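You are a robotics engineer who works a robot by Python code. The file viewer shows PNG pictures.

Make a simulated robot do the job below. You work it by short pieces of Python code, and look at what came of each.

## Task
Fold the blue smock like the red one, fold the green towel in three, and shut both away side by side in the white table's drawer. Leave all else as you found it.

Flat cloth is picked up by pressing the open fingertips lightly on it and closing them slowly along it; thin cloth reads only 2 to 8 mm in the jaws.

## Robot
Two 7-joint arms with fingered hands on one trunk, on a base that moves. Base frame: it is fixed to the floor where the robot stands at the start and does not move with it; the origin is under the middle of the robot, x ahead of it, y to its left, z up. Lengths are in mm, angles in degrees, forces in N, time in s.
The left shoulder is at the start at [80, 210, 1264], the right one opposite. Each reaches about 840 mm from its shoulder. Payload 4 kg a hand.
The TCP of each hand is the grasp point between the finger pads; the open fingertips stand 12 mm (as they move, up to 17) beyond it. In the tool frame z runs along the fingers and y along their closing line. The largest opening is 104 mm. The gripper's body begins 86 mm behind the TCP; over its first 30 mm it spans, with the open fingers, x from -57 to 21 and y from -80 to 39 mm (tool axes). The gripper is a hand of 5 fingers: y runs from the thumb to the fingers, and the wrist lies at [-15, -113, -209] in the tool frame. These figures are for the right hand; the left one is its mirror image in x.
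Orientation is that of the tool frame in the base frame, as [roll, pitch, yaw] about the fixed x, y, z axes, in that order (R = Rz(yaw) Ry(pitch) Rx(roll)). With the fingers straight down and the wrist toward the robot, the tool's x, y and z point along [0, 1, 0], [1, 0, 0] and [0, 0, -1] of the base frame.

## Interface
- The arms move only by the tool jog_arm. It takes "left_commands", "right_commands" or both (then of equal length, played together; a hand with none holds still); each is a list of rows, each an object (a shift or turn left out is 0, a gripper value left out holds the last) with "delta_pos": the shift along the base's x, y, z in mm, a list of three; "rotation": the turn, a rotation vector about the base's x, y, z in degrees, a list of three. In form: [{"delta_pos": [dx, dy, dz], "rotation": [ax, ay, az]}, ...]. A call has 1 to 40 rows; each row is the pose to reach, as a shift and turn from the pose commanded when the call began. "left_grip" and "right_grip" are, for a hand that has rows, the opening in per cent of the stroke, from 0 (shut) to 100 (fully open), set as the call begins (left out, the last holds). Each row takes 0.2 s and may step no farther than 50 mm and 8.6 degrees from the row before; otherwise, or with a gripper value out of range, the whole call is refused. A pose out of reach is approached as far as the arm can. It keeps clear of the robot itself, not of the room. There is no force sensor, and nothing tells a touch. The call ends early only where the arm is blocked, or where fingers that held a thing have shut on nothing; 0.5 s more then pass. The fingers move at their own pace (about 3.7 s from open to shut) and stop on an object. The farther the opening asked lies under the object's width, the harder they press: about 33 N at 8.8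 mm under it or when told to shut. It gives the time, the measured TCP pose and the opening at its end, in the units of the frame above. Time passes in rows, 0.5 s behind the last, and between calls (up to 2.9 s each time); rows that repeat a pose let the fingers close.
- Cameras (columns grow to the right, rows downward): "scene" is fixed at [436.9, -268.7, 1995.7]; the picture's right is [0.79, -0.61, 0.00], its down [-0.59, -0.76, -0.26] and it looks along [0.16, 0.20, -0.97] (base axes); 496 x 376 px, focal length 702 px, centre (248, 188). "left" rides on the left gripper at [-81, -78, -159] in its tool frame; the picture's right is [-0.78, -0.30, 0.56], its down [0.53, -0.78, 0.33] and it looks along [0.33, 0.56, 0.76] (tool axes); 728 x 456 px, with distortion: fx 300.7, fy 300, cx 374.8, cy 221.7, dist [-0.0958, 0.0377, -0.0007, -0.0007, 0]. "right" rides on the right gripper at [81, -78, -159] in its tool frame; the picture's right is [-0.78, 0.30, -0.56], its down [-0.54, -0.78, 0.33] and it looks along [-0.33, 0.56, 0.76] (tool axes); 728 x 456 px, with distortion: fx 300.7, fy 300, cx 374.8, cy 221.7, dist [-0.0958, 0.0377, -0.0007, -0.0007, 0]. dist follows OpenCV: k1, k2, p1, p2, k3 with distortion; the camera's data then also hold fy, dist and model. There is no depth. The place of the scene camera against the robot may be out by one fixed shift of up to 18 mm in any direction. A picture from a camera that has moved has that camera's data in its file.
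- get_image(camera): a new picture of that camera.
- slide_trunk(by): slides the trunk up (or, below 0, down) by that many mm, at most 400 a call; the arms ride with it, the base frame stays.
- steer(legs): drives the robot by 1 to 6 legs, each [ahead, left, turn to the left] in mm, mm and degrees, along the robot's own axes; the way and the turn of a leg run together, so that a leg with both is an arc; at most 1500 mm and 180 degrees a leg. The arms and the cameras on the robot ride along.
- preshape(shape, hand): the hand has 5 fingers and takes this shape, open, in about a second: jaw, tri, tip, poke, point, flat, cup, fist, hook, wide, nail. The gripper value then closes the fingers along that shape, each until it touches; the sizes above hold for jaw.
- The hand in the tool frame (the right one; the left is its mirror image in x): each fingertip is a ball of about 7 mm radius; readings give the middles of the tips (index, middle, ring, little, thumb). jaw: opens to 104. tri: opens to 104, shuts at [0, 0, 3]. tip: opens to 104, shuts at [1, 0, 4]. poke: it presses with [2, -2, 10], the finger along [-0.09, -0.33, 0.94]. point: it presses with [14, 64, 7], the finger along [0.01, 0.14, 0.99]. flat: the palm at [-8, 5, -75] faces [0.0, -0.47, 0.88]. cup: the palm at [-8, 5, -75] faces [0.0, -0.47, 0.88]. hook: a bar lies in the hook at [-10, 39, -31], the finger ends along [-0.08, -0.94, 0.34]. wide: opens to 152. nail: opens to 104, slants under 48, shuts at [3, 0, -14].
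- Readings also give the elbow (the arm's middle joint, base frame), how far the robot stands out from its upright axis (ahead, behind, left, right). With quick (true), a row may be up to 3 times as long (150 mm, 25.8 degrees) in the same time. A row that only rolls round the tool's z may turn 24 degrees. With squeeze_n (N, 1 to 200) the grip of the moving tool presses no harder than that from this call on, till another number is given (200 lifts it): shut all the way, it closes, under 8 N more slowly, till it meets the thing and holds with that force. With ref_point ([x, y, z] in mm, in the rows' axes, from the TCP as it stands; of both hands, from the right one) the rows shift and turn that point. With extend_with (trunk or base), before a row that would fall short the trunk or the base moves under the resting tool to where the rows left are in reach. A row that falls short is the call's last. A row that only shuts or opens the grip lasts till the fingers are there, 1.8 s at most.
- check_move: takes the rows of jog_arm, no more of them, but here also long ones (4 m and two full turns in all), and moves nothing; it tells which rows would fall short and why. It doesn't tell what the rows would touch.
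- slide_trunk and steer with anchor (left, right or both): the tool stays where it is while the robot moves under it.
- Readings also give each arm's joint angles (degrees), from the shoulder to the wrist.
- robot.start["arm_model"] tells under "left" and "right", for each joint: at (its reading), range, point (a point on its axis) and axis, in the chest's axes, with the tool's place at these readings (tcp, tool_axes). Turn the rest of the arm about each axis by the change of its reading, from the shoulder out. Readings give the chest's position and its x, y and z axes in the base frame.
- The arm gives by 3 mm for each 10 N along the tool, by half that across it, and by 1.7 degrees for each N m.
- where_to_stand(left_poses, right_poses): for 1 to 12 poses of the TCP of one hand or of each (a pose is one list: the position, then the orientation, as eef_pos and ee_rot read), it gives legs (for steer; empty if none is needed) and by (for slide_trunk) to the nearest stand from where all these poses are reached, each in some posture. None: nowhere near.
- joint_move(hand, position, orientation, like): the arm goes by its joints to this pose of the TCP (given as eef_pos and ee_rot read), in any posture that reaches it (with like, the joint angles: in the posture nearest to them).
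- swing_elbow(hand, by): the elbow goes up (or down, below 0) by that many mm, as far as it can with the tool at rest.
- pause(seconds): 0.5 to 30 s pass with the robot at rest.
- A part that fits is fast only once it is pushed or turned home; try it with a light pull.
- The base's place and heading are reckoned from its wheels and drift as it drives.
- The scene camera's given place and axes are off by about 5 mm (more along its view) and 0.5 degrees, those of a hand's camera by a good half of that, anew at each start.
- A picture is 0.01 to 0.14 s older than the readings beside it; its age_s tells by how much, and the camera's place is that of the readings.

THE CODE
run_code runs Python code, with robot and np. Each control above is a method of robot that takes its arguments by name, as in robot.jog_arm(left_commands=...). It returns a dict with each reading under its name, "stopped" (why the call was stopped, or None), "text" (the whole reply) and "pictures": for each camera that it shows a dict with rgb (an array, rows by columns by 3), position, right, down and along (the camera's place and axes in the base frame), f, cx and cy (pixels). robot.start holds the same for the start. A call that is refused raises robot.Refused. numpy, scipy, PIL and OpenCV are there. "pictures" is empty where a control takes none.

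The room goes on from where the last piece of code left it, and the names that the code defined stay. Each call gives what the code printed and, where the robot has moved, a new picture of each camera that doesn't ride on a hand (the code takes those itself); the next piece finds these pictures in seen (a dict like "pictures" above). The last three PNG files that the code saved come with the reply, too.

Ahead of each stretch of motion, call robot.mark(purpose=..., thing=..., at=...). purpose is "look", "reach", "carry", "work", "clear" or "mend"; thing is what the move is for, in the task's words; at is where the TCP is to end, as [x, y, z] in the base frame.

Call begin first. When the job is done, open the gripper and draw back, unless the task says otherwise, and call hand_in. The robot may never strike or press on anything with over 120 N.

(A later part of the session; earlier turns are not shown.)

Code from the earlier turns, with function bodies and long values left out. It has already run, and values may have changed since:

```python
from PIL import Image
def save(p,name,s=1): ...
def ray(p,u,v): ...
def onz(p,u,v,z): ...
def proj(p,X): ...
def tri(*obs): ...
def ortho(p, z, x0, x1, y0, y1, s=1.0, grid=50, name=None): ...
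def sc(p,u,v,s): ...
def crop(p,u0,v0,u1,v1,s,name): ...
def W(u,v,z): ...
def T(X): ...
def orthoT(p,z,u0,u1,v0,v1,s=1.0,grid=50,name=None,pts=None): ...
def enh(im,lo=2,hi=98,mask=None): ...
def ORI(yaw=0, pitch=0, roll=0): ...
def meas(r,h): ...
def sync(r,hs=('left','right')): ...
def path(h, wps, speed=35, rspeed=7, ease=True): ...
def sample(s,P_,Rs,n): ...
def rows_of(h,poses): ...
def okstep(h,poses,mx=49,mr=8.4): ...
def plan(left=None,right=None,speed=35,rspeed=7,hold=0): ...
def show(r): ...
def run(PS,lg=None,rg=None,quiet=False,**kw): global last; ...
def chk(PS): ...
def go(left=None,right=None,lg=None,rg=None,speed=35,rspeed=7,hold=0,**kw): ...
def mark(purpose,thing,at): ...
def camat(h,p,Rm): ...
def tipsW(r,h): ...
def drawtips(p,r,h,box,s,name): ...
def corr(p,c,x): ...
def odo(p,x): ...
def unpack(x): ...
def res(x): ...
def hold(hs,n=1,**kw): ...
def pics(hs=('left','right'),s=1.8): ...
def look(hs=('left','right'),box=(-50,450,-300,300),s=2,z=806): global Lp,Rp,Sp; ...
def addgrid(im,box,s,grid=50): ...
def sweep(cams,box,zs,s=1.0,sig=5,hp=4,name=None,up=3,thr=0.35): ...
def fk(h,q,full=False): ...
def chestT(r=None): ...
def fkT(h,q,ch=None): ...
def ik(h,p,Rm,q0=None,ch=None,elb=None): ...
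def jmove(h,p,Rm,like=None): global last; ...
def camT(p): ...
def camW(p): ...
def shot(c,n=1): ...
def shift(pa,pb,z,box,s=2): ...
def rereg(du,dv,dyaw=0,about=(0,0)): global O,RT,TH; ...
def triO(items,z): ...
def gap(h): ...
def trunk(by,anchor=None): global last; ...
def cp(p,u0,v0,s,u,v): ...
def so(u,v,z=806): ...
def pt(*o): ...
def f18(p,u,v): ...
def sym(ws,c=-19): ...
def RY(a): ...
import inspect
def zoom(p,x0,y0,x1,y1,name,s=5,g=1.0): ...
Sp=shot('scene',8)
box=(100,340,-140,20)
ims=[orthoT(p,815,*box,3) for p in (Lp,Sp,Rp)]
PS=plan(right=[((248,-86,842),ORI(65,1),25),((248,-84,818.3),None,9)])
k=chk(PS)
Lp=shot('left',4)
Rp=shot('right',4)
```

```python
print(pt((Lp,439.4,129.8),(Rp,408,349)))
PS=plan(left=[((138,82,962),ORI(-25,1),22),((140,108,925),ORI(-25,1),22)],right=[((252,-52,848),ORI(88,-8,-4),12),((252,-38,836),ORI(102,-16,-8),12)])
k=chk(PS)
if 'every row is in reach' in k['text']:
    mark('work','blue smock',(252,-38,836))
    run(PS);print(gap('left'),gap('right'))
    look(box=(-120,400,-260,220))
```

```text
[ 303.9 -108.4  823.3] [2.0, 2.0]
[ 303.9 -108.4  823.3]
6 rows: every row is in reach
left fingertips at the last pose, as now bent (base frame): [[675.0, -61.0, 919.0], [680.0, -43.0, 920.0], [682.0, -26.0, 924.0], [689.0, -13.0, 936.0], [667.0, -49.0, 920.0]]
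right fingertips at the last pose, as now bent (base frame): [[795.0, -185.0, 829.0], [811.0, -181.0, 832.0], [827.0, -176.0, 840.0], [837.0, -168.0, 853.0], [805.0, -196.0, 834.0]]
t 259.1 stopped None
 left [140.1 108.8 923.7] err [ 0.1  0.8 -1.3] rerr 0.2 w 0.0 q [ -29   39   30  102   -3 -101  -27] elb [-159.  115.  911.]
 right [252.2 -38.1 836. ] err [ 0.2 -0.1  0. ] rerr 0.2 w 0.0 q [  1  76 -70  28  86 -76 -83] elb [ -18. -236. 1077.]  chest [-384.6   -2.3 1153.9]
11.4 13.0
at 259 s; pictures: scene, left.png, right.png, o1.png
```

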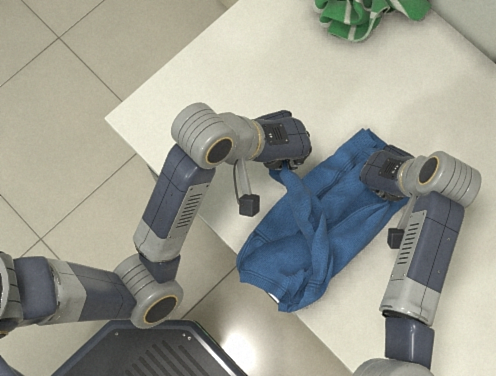

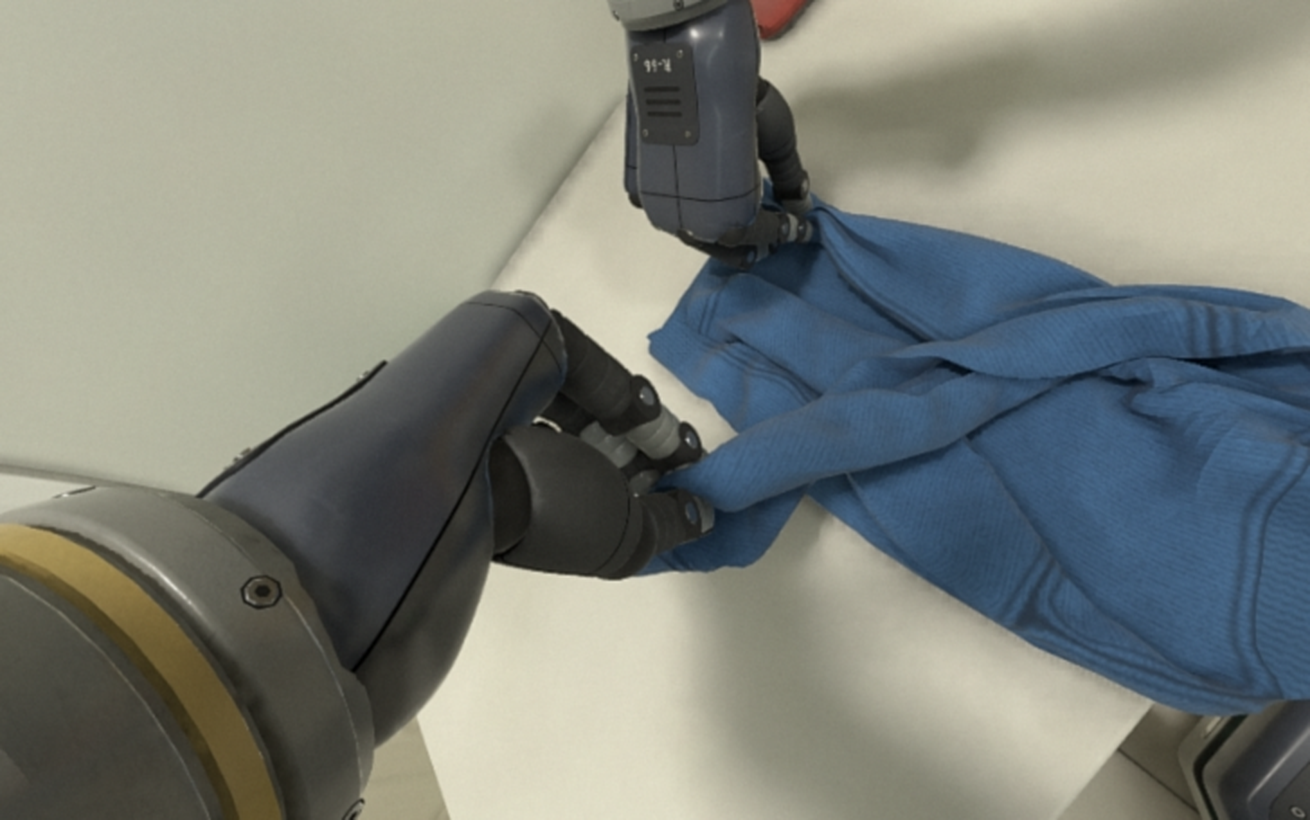

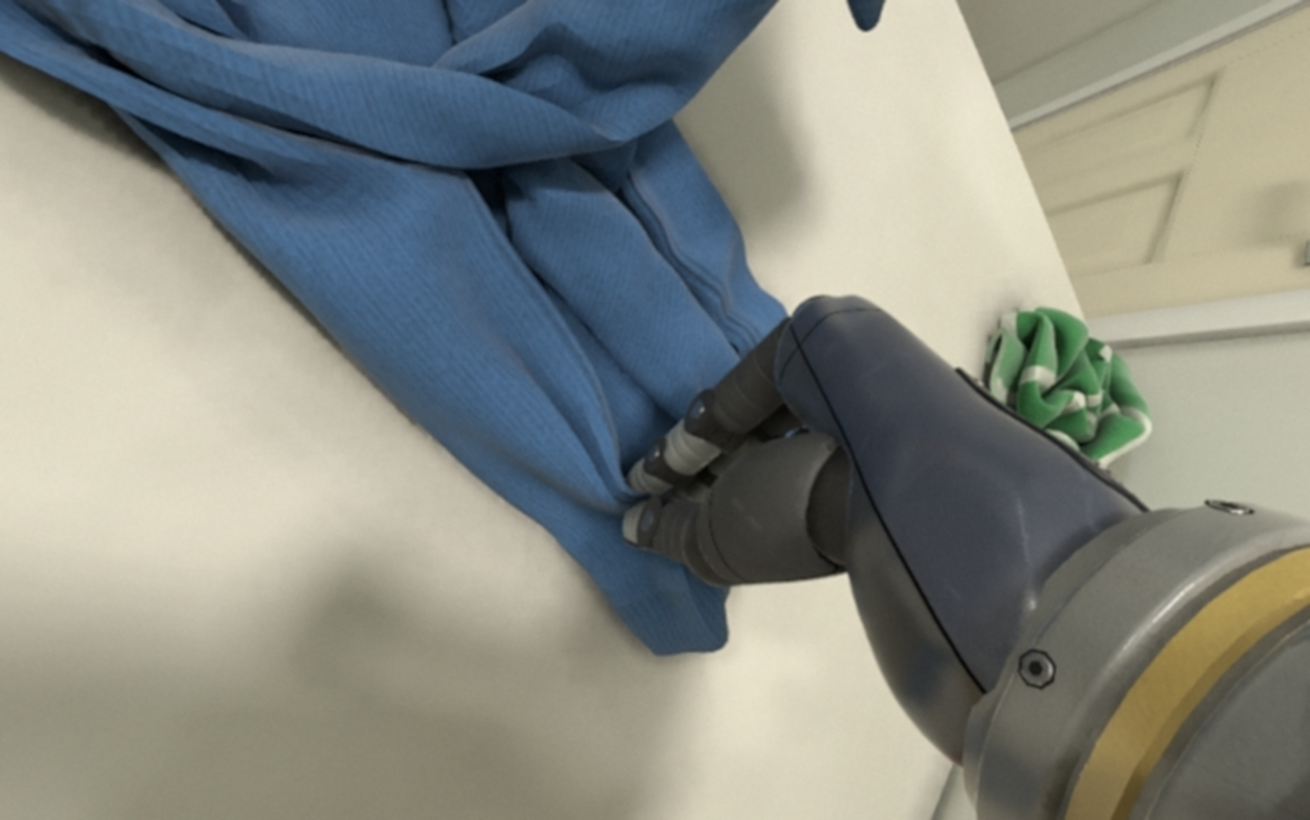

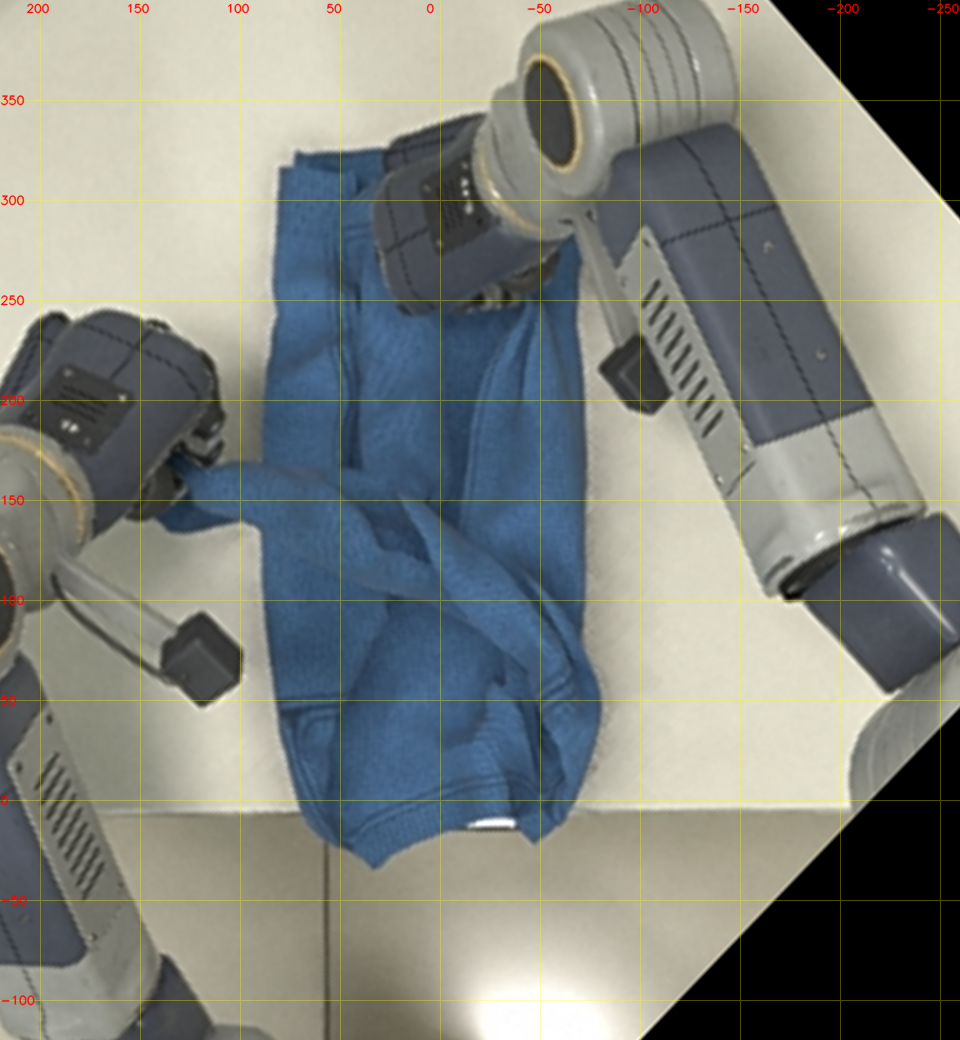

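```python
print(T(onz(Rp,655/1.8,655/1.8,804)),T(onz(Rp,725/1.8,645/1.8,815)))
PS=plan(right=[((252,-36,825),ORI(102,-14,-8),7)])
PS2=None
mark('work','blue smock',(252,-36,825))
run(PS)
mark('clear','blue smock',(225,-170,905))
hold(['right'],2,rg=20)
PS=plan(right=[((252,-28,845),ORI(100,-12,-8),8),((248,-45,885),ORI(88,-6,-4),20),((215,-190,905),ORI(55,3))])
k=chk(PS)
if 'every row is in reach' in k['text']: run(PS)
look(box=(-120,400,-260,220))
```

```text
[316.  -76.2 804. ] [335.3 -54.5 815. ]
t 260.1 stopped None
 left [140.1 108.8 923.9] err [ 0.1  0.8 -1.1] rerr 0.2 w 0.0 q [ -29   39   30  102   -3 -102  -27] elb [-159.  115.  911.]
 right [252.4 -35.5 825.2] err [0.4 0.5 0.2] rerr 0.1 w 0.0 q [  1  75 -69  27  86 -75 -85] elb [ -20. -236. 1070.]  chest [-384.5   -2.  1153.9]
t 261.2 stopped None
 left [140.1 108.9 923.8] err [ 0.1  0.9 -1.2] rerr 0.2 w 0.0 q [ -29   39   30  102   -3 -102  -27] elb [-159.  115.  911.]
 right [252.3 -35.5 825.3] err [0.3 0.5 0.3] rerr 0.1 w 20.8 q [  1  75 -69  27  86 -75 -85] elb [ -20. -236. 1070.]  chest [-384.5   -1.9 1153.9]
10 rows: every row is in reach
right fingertips at the last pose, as now bent (base frame): [[783.0, -323.0, 902.0], [798.0, -330.0, 902.0], [813.0, -338.0, 905.0], [827.0, -344.0, 918.0], [771.0, -357.0, 901.0]]
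t 263.8 stopped None
 left [140.2 107.8 923.8] err [ 0.2 -0.2 -1.2] rerr 0.2 w 0.0 q [ -30   40   31  101   -3 -101  -28] elb [-159.  111.  912.]
 right [ 214.4 -190.1  904.8] err [-0.6 -0.1 -0.2] rerr 0.3 w 20.8 q [ 43  68 -66  70  84 -70 -37] elb [-117. -410. 1033.]  chest [-385.3   -3.2 1153.9]
at 264 s; pictures: scene, left.png, right.png, o1.png
```

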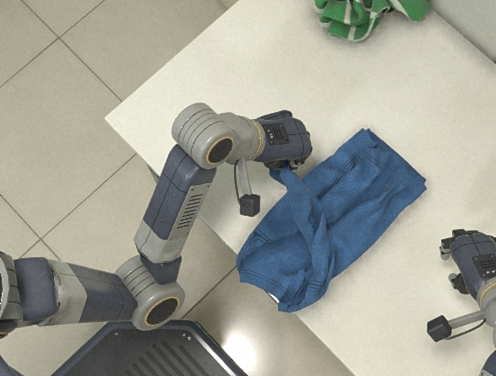

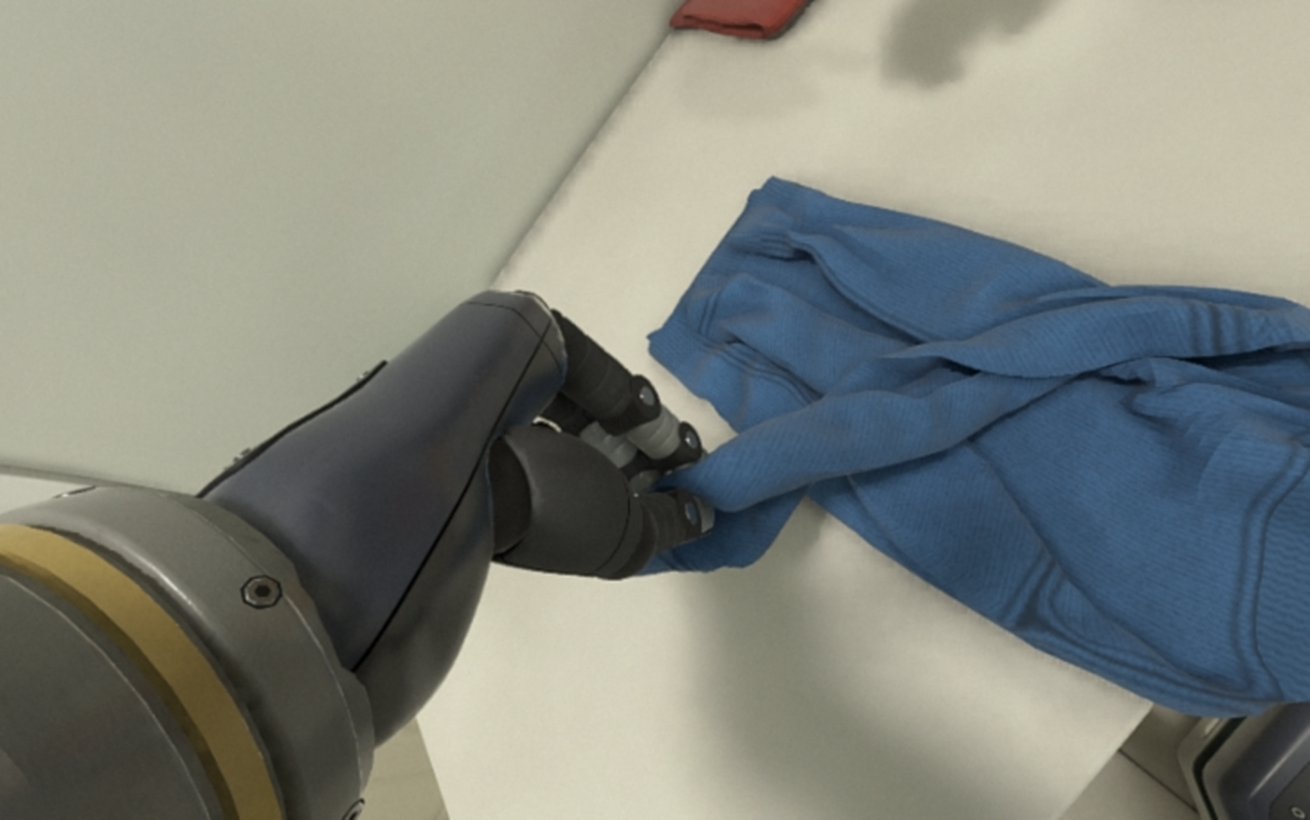

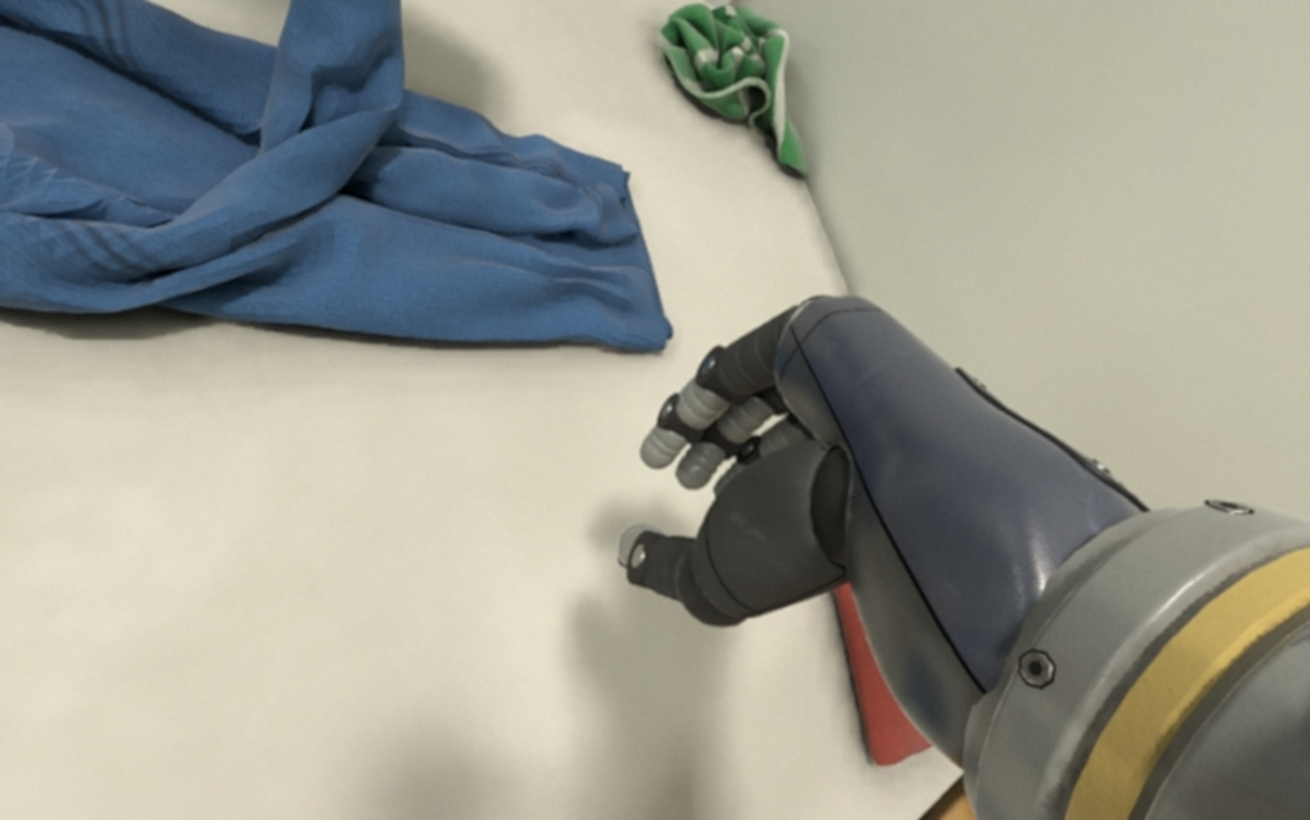

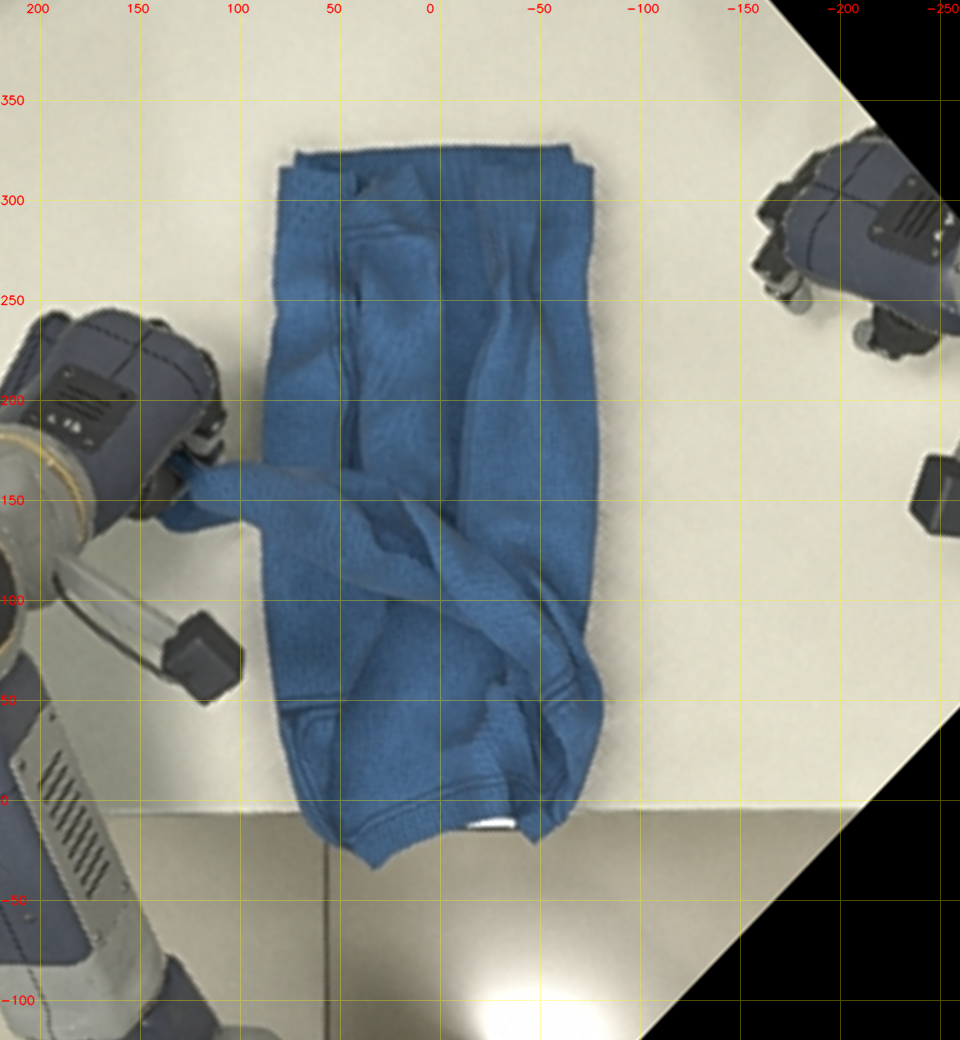

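```python
PS=plan(left=[((190,70,922),ORI(-40,1),30),((240,15,905),ORI(-60,1),30),((268,-18,872),ORI(-72,1),22),((257,-26,828),ORI(-76,1),14)])
k=chk(PS)
if 'every row is in reach' in k['text']:
    mark('work','blue smock',(257,-26,828))
    run(PS);print(gap('left'))
    look(box=(-120,400,-260,220))
```

```text
11 rows: every row is in reach
left fingertips at the last pose, as now bent (base frame): [[798.0, -180.0, 822.0], [816.0, -172.0, 823.0], [829.0, -163.0, 827.0], [845.0, -160.0, 839.0], [803.0, -165.0, 823.0]]
t 266.6 stopped None
 left [257.6 -26.2 826.7] err [ 0.6 -0.2 -1.3] rerr 0.1 w 0.0 q [-18  66  23  27  15 -78 -73] elb [ -57.  121. 1014.]
 right [ 214.8 -190.3  904.8] err [-0.2 -0.3 -0.2] rerr 0.2 w 20.8 q [ 43  68 -66  70  84 -70 -37] elb [-117. -410. 1034.]  chest [-384.4   -2.9 1153.9]
11.0
at 267 s; pictures: scene, left.png, right.png, o1.png
```

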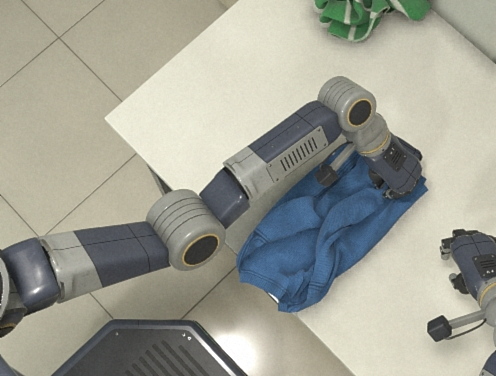

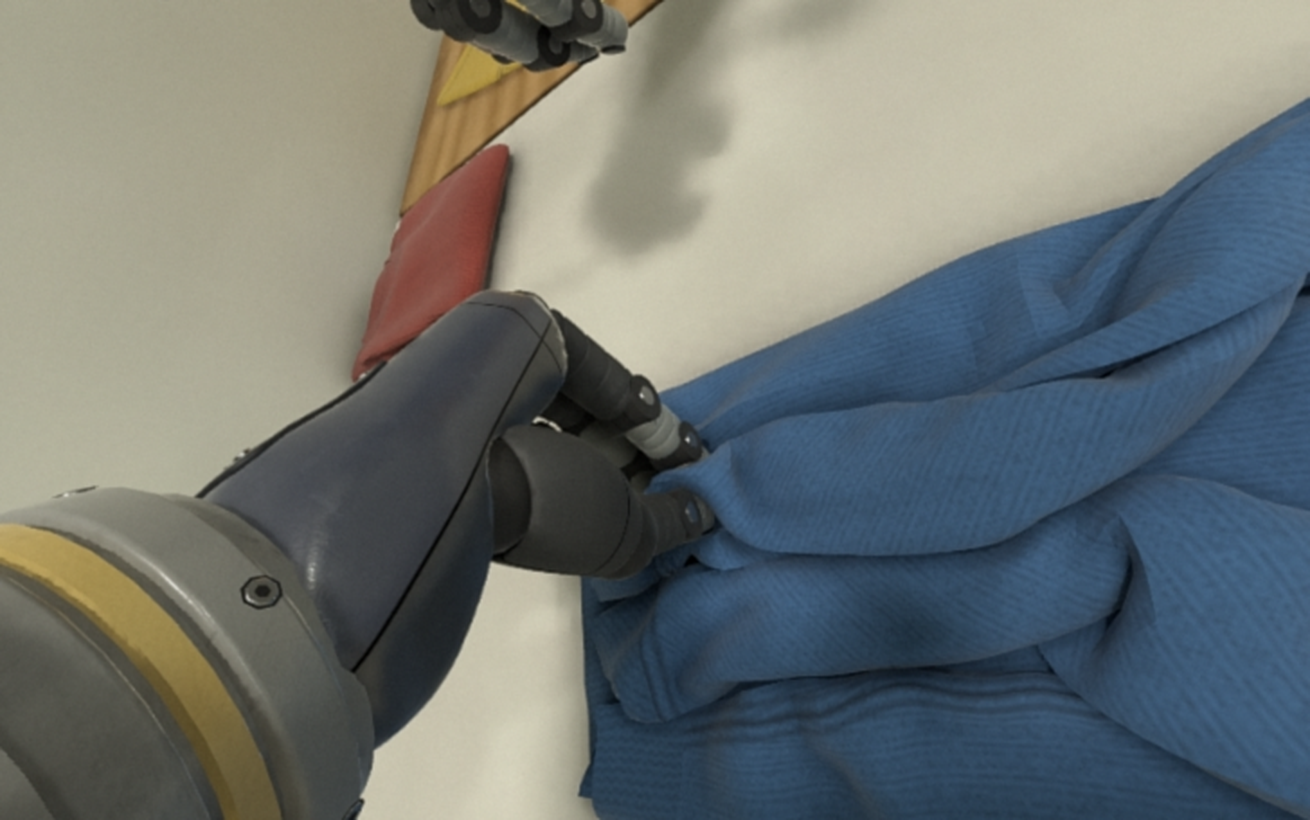

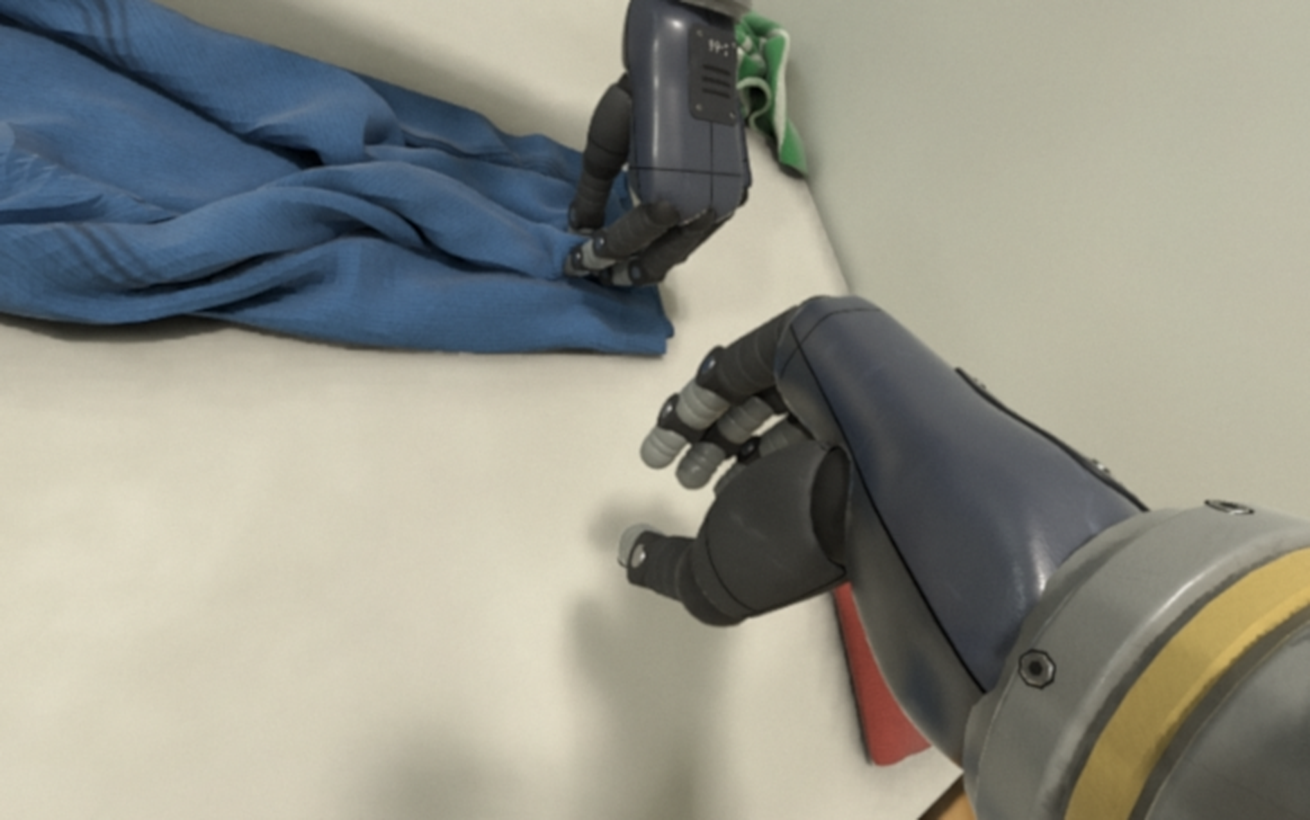

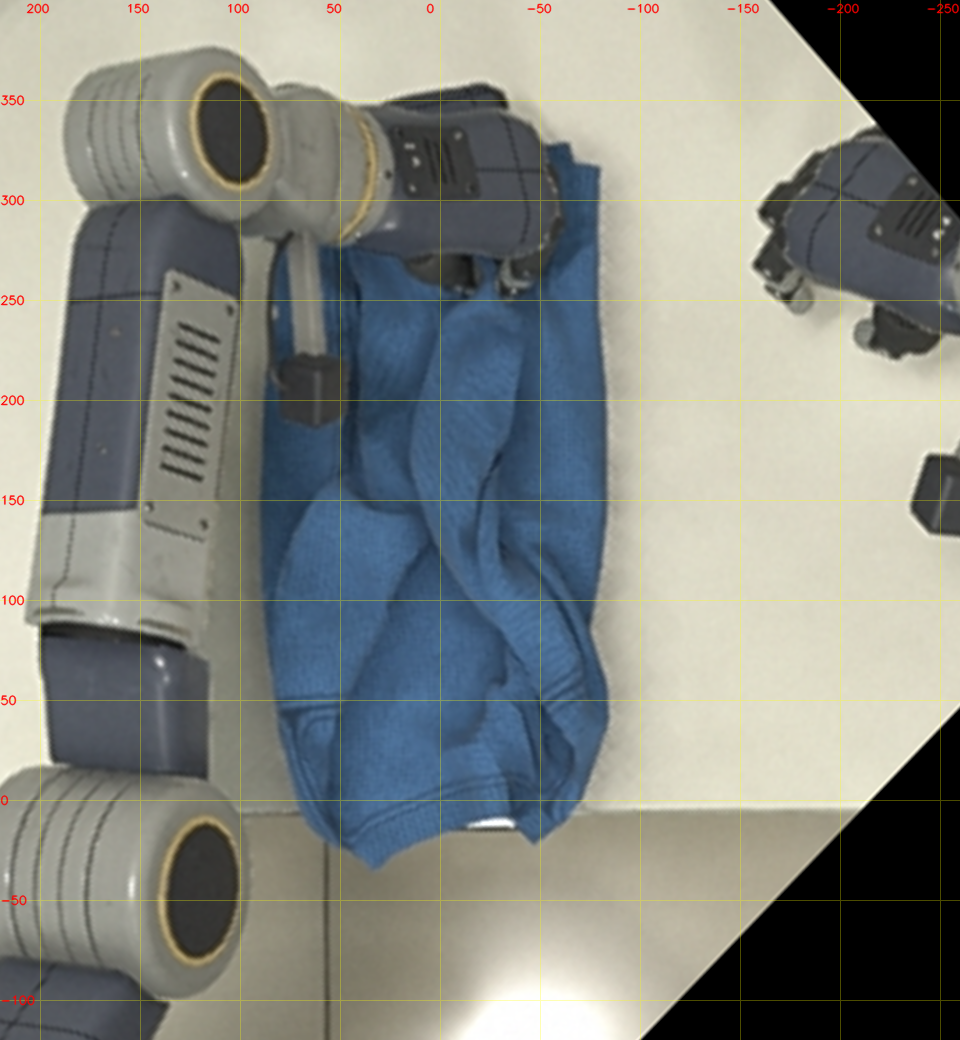

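```python
mark('work','blue smock',(267,-32,826))
go(left=[((267,-32,826),None,8)])
mark('clear','blue smock',(20,140,900))
hold(['left'],2,lg=22)
PS=plan(left=[((266,-31,852),None,12),((245,0,900),ORI(-66,2)),((120,110,910),ORI(-48,15)),((10,135,900),ORI(-42,35))],
        right=[((208,-190,905),ORI(55,3)),((190,-188,905),ORI(54,5)),((110,-165,905),ORI(48,15)),((10,-140,900),ORI(42,35))],speed=42)
k=chk(PS)
if 'every row is in reach' in k['text']: run(PS)
look(box=(-120,400,-260,220))
```

```text
t 267.5 stopped None
 left [267.8 -32.4 824.5] err [ 0.8 -0.4 -1.5] rerr 0.1 w 0.0 q [-16  70  23  18  15 -73 -74] elb [ -47.  125. 1033.]
 right [ 214.8 -190.3  904.8] err [-0.2 -0.3 -0.2] rerr 0.2 w 20.8 q [ 43  68 -66  70  84 -70 -37] elb [-117. -410. 1034.]  chest [-384.3   -2.9 1153.9]
t 269.3 stopped None
 left [267.1 -31.7 824.2] err [ 0.1  0.3 -1.8] rerr 0.1 w 24.3 q [-16  69  23  19  15 -74 -74] elb [ -48.  124. 1031.]
 right [ 214.9 -190.3  904.7] err [-0.1 -0.3 -0.3] rerr 0.2 w 20.8 q [ 43  68 -66  70  84 -70 -37] elb [-117. -410. 1034.]  chest [-384.2   -2.9 1153.9]
11 rows: every row is in reach
left fingertips at the last pose, as now bent (base frame): [[552.0, -54.0, 906.0], [562.0, -40.0, 906.0], [571.0, -26.0, 910.0], [575.0, -11.0, 921.0], [530.0, -31.0, 885.0]]
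right fingertips at the last pose, as now bent (base frame): [[577.0, -297.0, 906.0], [590.0, -307.0, 907.0], [602.0, -320.0, 910.0], [609.0, -334.0, 921.0], [561.0, -323.0, 887.0]]
t 273.2 stopped None
 left [  9.8 134.9 898.8] err [-0.2 -0.1 -1.2] rerr 0.2 w 24.3 q [-32 -18  48 125  69 -65 -53] elb [-405.  250.  871.]
 right [   9.8 -139.5  899.9] err [-0.2  0.5 -0.1] rerr 0.2 w 20.8 q [ 106   57 -120  126   82  -21  -37] elb [-393. -453.  997.]  chest [-387.1   -2.3 1153.4]
at 273 s; pictures: scene, left.png, right.png, o1.png
```

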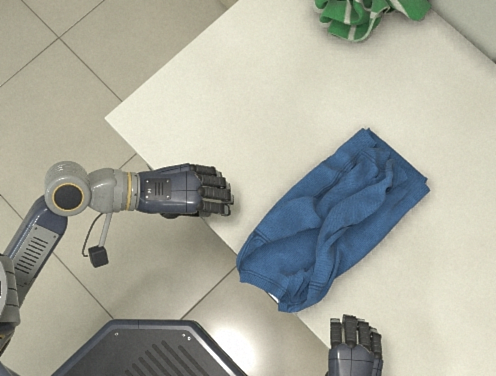

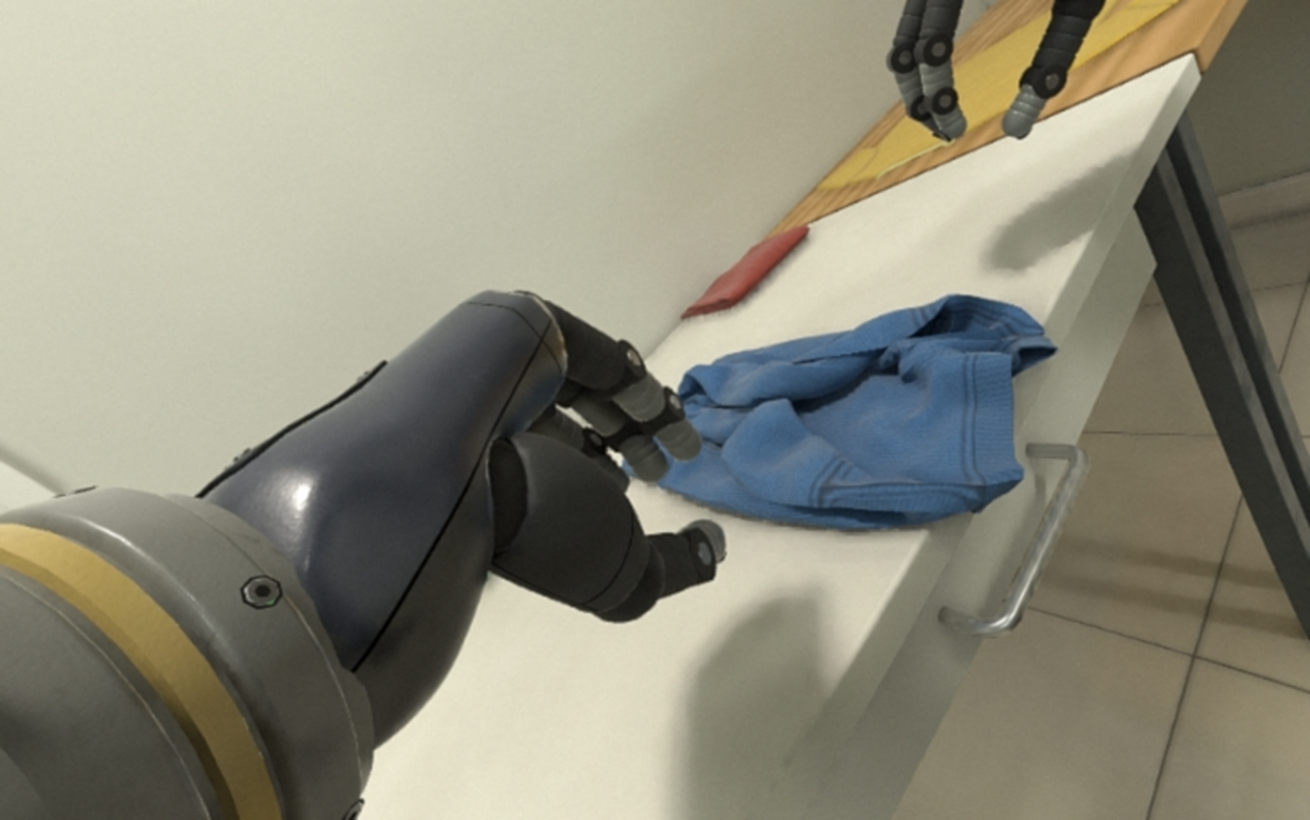

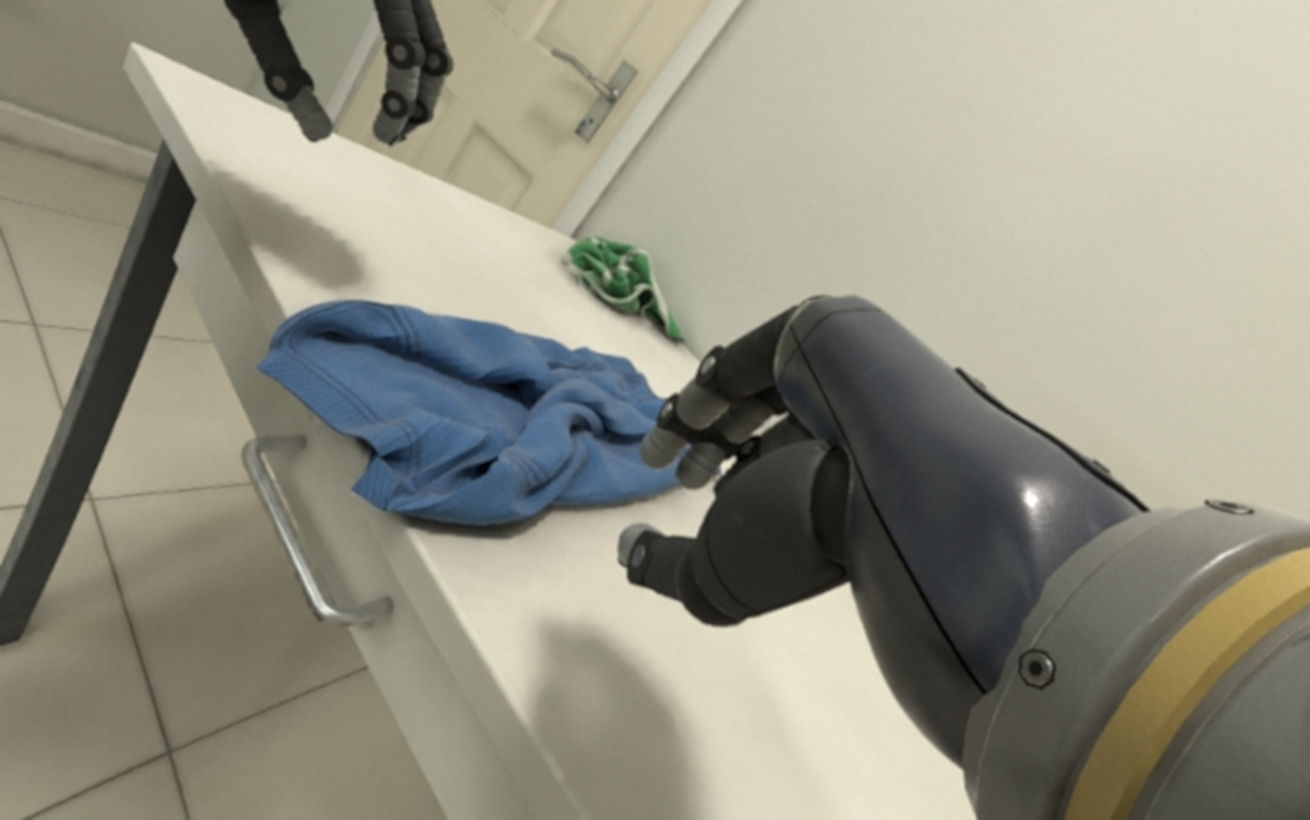

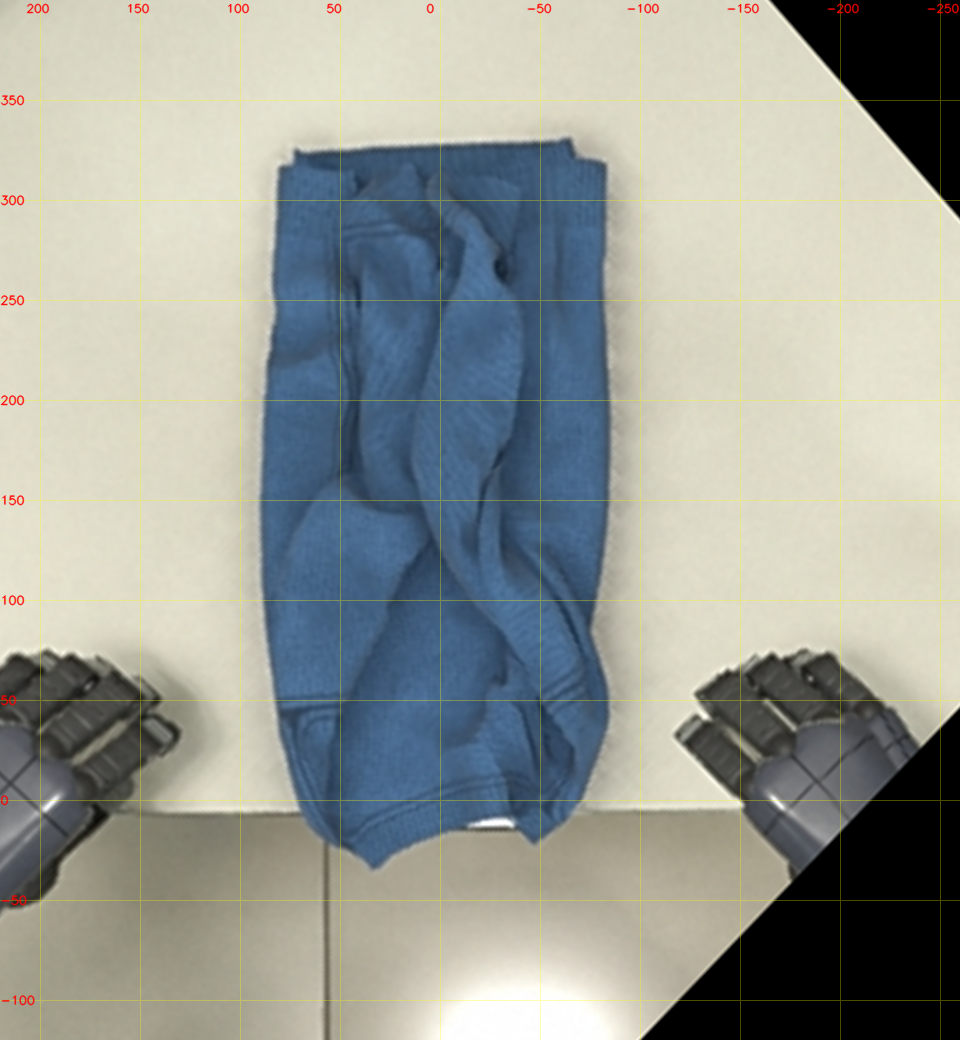

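```python
def tipoff(h,Rm,g):
    s=1 if h=='right' else -1
    t=np.array([[6*s,7+g/2,4],[-11*s,7+g/2,4],[-27*s,8+g/2,0],[0,-8-g/2,3]],float)
    return t@Rm.T
for th in (35,65): print(th,tipoff('left',ORI(-35,th),48).round(0))
def dragplan():
    D={}
    for h,sg,vi,zt in (('left',1,55,811),('right',-1,-56,811)):
        Rm=ORI(-sg*35,35);o=tipoff(h,Rm,48)[0]
        p=np.array([24,vi,zt])-o
        D[h]=[(p+[-4,sg*6,45],Rm,30),(p+[0,0,18],Rm,16),(p,Rm,9),(p+[-26,0,0],Rm,10),((-23,vi+sg*8,806),ORI(-sg*35,65),12)]
    return D
D=dragplan();print([np.round(w[0]) for w in D['left']])
k=chk(plan(**D))
ch=None
for h in ('left','right'):
    for q0 in ([25,-27,-11,77,124,-67,-142],[45,0,-40,110,60,-60,-60]):
        print(h,[ (lambda r:(r[0].round(0).tolist(),round(r[1],1),r[2].round().tolist()))(ik(h,np.array(w[0],float),w[1],q0)) for w in (D[h][0],D[h][-1])])
```

```text
35 [[ 19. -21.  15.]
 [ 29.  -7.  15.]
 [ 37.   7.  18.]
 [-20.  14. -21.]]
65 [[ 10. -15.  26.]
 [ 20.  -1.  26.]
 [ 27.  14.  29.]
 [ -9.   6. -30.]]
[array([  1.,  82., 841.]), array([  5.,  76., 814.]), array([  5.,  76., 796.]), array([-21.,  76., 796.]), array([-23,  63, 806])]
14 rows: right hand would fall short: row 8, 9, 10, 11, 12, 13, 14 (row 8: joint 1, 3 at its end (1 is at the shoulder); short by 4.0 mm and 0.0 degrees; another posture of the arm reaches the last pose; with extend_with the robot looks for a place from which the rows are in reach)
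left fingertips at the last pose, as now bent (base frame): [[523.0, -125.0, 819.0], [532.0, -110.0, 819.0], [537.0, -94.0, 822.0], [535.0, -77.0, 829.0], [512.0, -112.0, 785.0]]
right fingertips at the last pose, as now bent (base frame): [[534.0, -229.0, 820.0], [546.0, -241.0, 821.0], [555.0, -256.0, 822.0], [556.0, -275.0, 829.0], [526.0, -244.0, 788.0]]
left [([-6.0, -26.0, 5.0, 123.0, 56.0, -42.0, -57.0], np.float64(0.0), [-461.0, 221.0, 894.0]), ([40.0, -34.0, -13.0, 95.0, 108.0, -71.0, -126.0], np.float64(0.0), [-455.0, 93.0, 917.0])]
left [([-6.0, -26.0, 5.0, 123.0, 56.0, -42.0, -57.0], np.float64(0.0), [-461.0, 221.0, 894.0]), ([40.0, -34.0, -13.0, 95.0, 108.0, -71.0, -126.0], np.float64(0.0), [-455.0, 93.0, 917.0])]
right [([-5.0, -27.0, 5.0, 123.0, 56.0, -41.0, -57.0], np.float64(0.0), [-461.0, -224.0, 895.0]), ([40.0, -35.0, -13.0, 95.0, 108.0, -71.0, -126.0], np.float64(0.0), [-455.0, -95.0, 918.0])]
right [([-5.0, -27.0, 5.0, 123.0, 56.0, -41.0, -57.0], np.float64(0.0), [-461.0, -224.0, 895.0]), ([40.0, -35.0, -13.0, 95.0, 108.0, -71.0, -126.0], np.float64(0.0), [-455.0, -95.0, 918.0])]
at 273 s; pictures: scene
```

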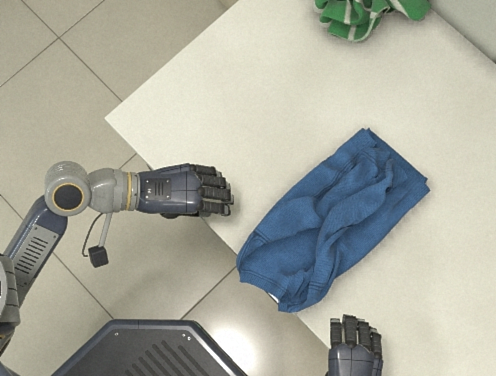

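```python
mark('reach','blue smock',(1,-77,796))
r=robot.swing_elbow(hand='right',by=-125);last=r;show(r)
def dragplan():
    D={}
    for h,sg,vi,zt in (('left',1,55,811),('right',-1,-56,811)):
        Rm=ORI(-sg*35,35);o=tipoff(h,Rm,48)[0]
        p=np.array([20,vi,zt])-o
        D[h]=[(p+[-4,sg*8,55],Rm,35),(p+[0,0,20],Rm,18),(p,Rm,9),(p+[-22,0,0],Rm,10),((-27,vi+sg*12,806),ORI(-sg*35,58),12)]
    return D
D=dragplan()
k=chk(plan(**D))
```

```text
t 273.8 stopped None
 left [  9.8 134.9 898.9] err [-0.2 -0.1 -1.1] rerr 0.2 w 24.3 q [-32 -18  48 125  69 -65 -53] elb [-405.  250.  871.]
 right [   9.8 -139.6  900. ] err [-0.2  0.4  0. ] rerr 0.2 w 20.8 q [ 106   57 -120  126   82  -21  -37] elb [-393. -453.  997.]  chest [-387.2   -2.3 1153.4]
12 rows: right hand would fall short: row 8, 9, 10, 11, 12 (row 8: joint 1, 3 at its end (1 is at the shoulder); short by 13.0 mm and 0.0 degrees; another posture of the arm reaches the last pose; with extend_with the robot looks for a place from which the rows are in reach)
left fingertips at the last pose, as now bent (base frame): [[521.0, -122.0, 818.0], [529.0, -107.0, 818.0], [534.0, -91.0, 821.0], [533.0, -75.0, 829.0], [505.0, -107.0, 786.0]]
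right fingertips at the last pose, as now bent (base frame): [[532.0, -232.0, 818.0], [543.0, -245.0, 819.0], [553.0, -259.0, 821.0], [555.0, -277.0, 829.0], [521.0, -250.0, 789.0]]
at 274 s; pictures: scene
```

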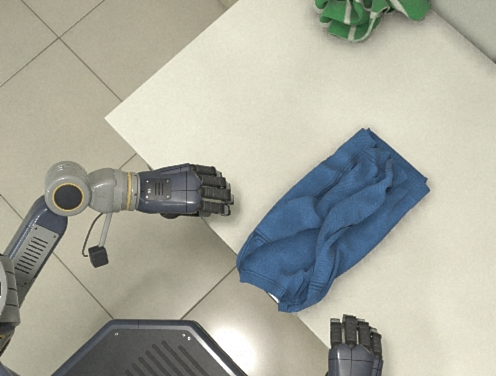

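```python
print(r['text'][:600])
p=np.array([-5,-115,890.]);Rm=ORI(37,35)
q,e,el=ik('right',p,Rm,q0=[25,-20,-10,125,60,-50,-55],elb=[-430,-280,890]);print(q.round(),e,el.round())
jmove('right',p,Rm,like=q)
k=chk(plan(**D))
```

```text
t: 273.8
left_eef_pos: [541.4, -39.4, 898.9]
left_ee_rot: [145.1, 0.2, 54.0]
left_width: 24.3
left_shape: jaw
left_fingertips: [[-6.5, 18.0, 4.0], [10.8, 18.0, 4.4], [27.8, 18.5, -0.5], [42.2, 21.3, -11.5], [-0.3, -20.0, 3.9]]
left_joint angles: [-32.1, -17.5, 48.1, 125.4, 69.4, -65.0, -52.7]
left_elbow: [117.0, 31.0, 871.0]
right_eef_pos: [570.5, -312.4, 900.0]
right_ee_rot: [145.0, -0.1, 138.3]
right_width: 20.8
right_shape: jaw
right_fingertips: [[6.4, 16.8, 4.2], [-11.3, 17.9, 4.1], [-28.9, 18.1, 1.2], [-43.4, 19.8, -12.8], [-0.3, -17.2, 3.1]]
right_joint angles: [106.0, 56.7, -119.6, 125.
[-29. -28.  33. 130.  61. -48. -47.] 0.006584808720584197 [-449. -276.  896.]
t 279.3 stopped None
 left [  9.7 135.4 899. ] err [-0.3  0.4 -1. ] rerr 0.2 w 24.3 q [-32 -18  48 125  69 -65 -53] elb [-405.  250.  872.]
 right [  -5.4 -114.6  890.3] err [-0.4  0.4  0.3] rerr 0.1 w 20.8 q [-27 -28  32 131  61 -48 -47] elb [-450. -274.  897.]  chest [-387.3   -1.8 1153.7]
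12 rows: every row is in reach
left fingertips at the last pose, as now bent (base frame): [[521.0, -122.0, 818.0], [529.0, -107.0, 818.0], [534.0, -91.0, 821.0], [533.0, -75.0, 829.0], [505.0, -107.0, 786.0]]
right fingertips at the last pose, as now bent (base frame): [[532.0, -232.0, 818.0], [543.0, -245.0, 819.0], [553.0, -259.0, 821.0], [555.0, -277.0, 829.0], [521.0, -250.0, 789.0]]
at 279 s; pictures: scene
```

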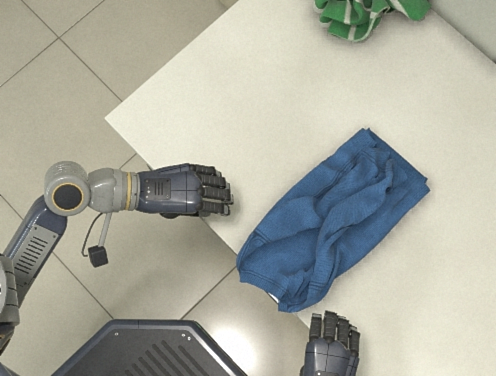

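```python
mark('reach','blue smock',tuple(D['left'][2][0]))
run(plan(left=D['left'][:3],right=D['right'][:3]),lg=46,rg=46)
mark('work','blue smock',tuple(D['left'][3][0]))
run(plan(left=D['left'][3:4],right=D['right'][3:4]))
look(box=(-120,400,-260,220))
```

```text
t 281.8 stopped None
 left [  0.3  76.4 796.5] err [-0.5  0.6  0. ] rerr 0.2 w 48.4 q [-34 -31  20 115  63 -23 -57] elb [-454.  298.  906.]
 right [  0.3 -76.4 796.9] err [-0.4  0.4  0.4] rerr 0.3 w 45.4 q [-32 -31  18 115  61 -24 -56] elb [-454. -296.  905.]  chest [-388.    -1.9 1153.7]
t 282.9 stopped None
 left [-21.7  76.3 796.8] err [-0.4  0.5  0.3] rerr 0.3 w 47.9 q [-35 -36  17 117  65 -19 -59] elb [-471.  311.  922.]
 right [-21.  -76.8 796.7] err [ 0.2 -0.   0.2] rerr 0.2 w 47.2 q [-33 -36  16 117  64 -20 -58] elb [-471. -310.  921.]  chest [-387.9   -1.8 1153.7]
at 283 s; pictures: scene, left.png, right.png, o1.png
```

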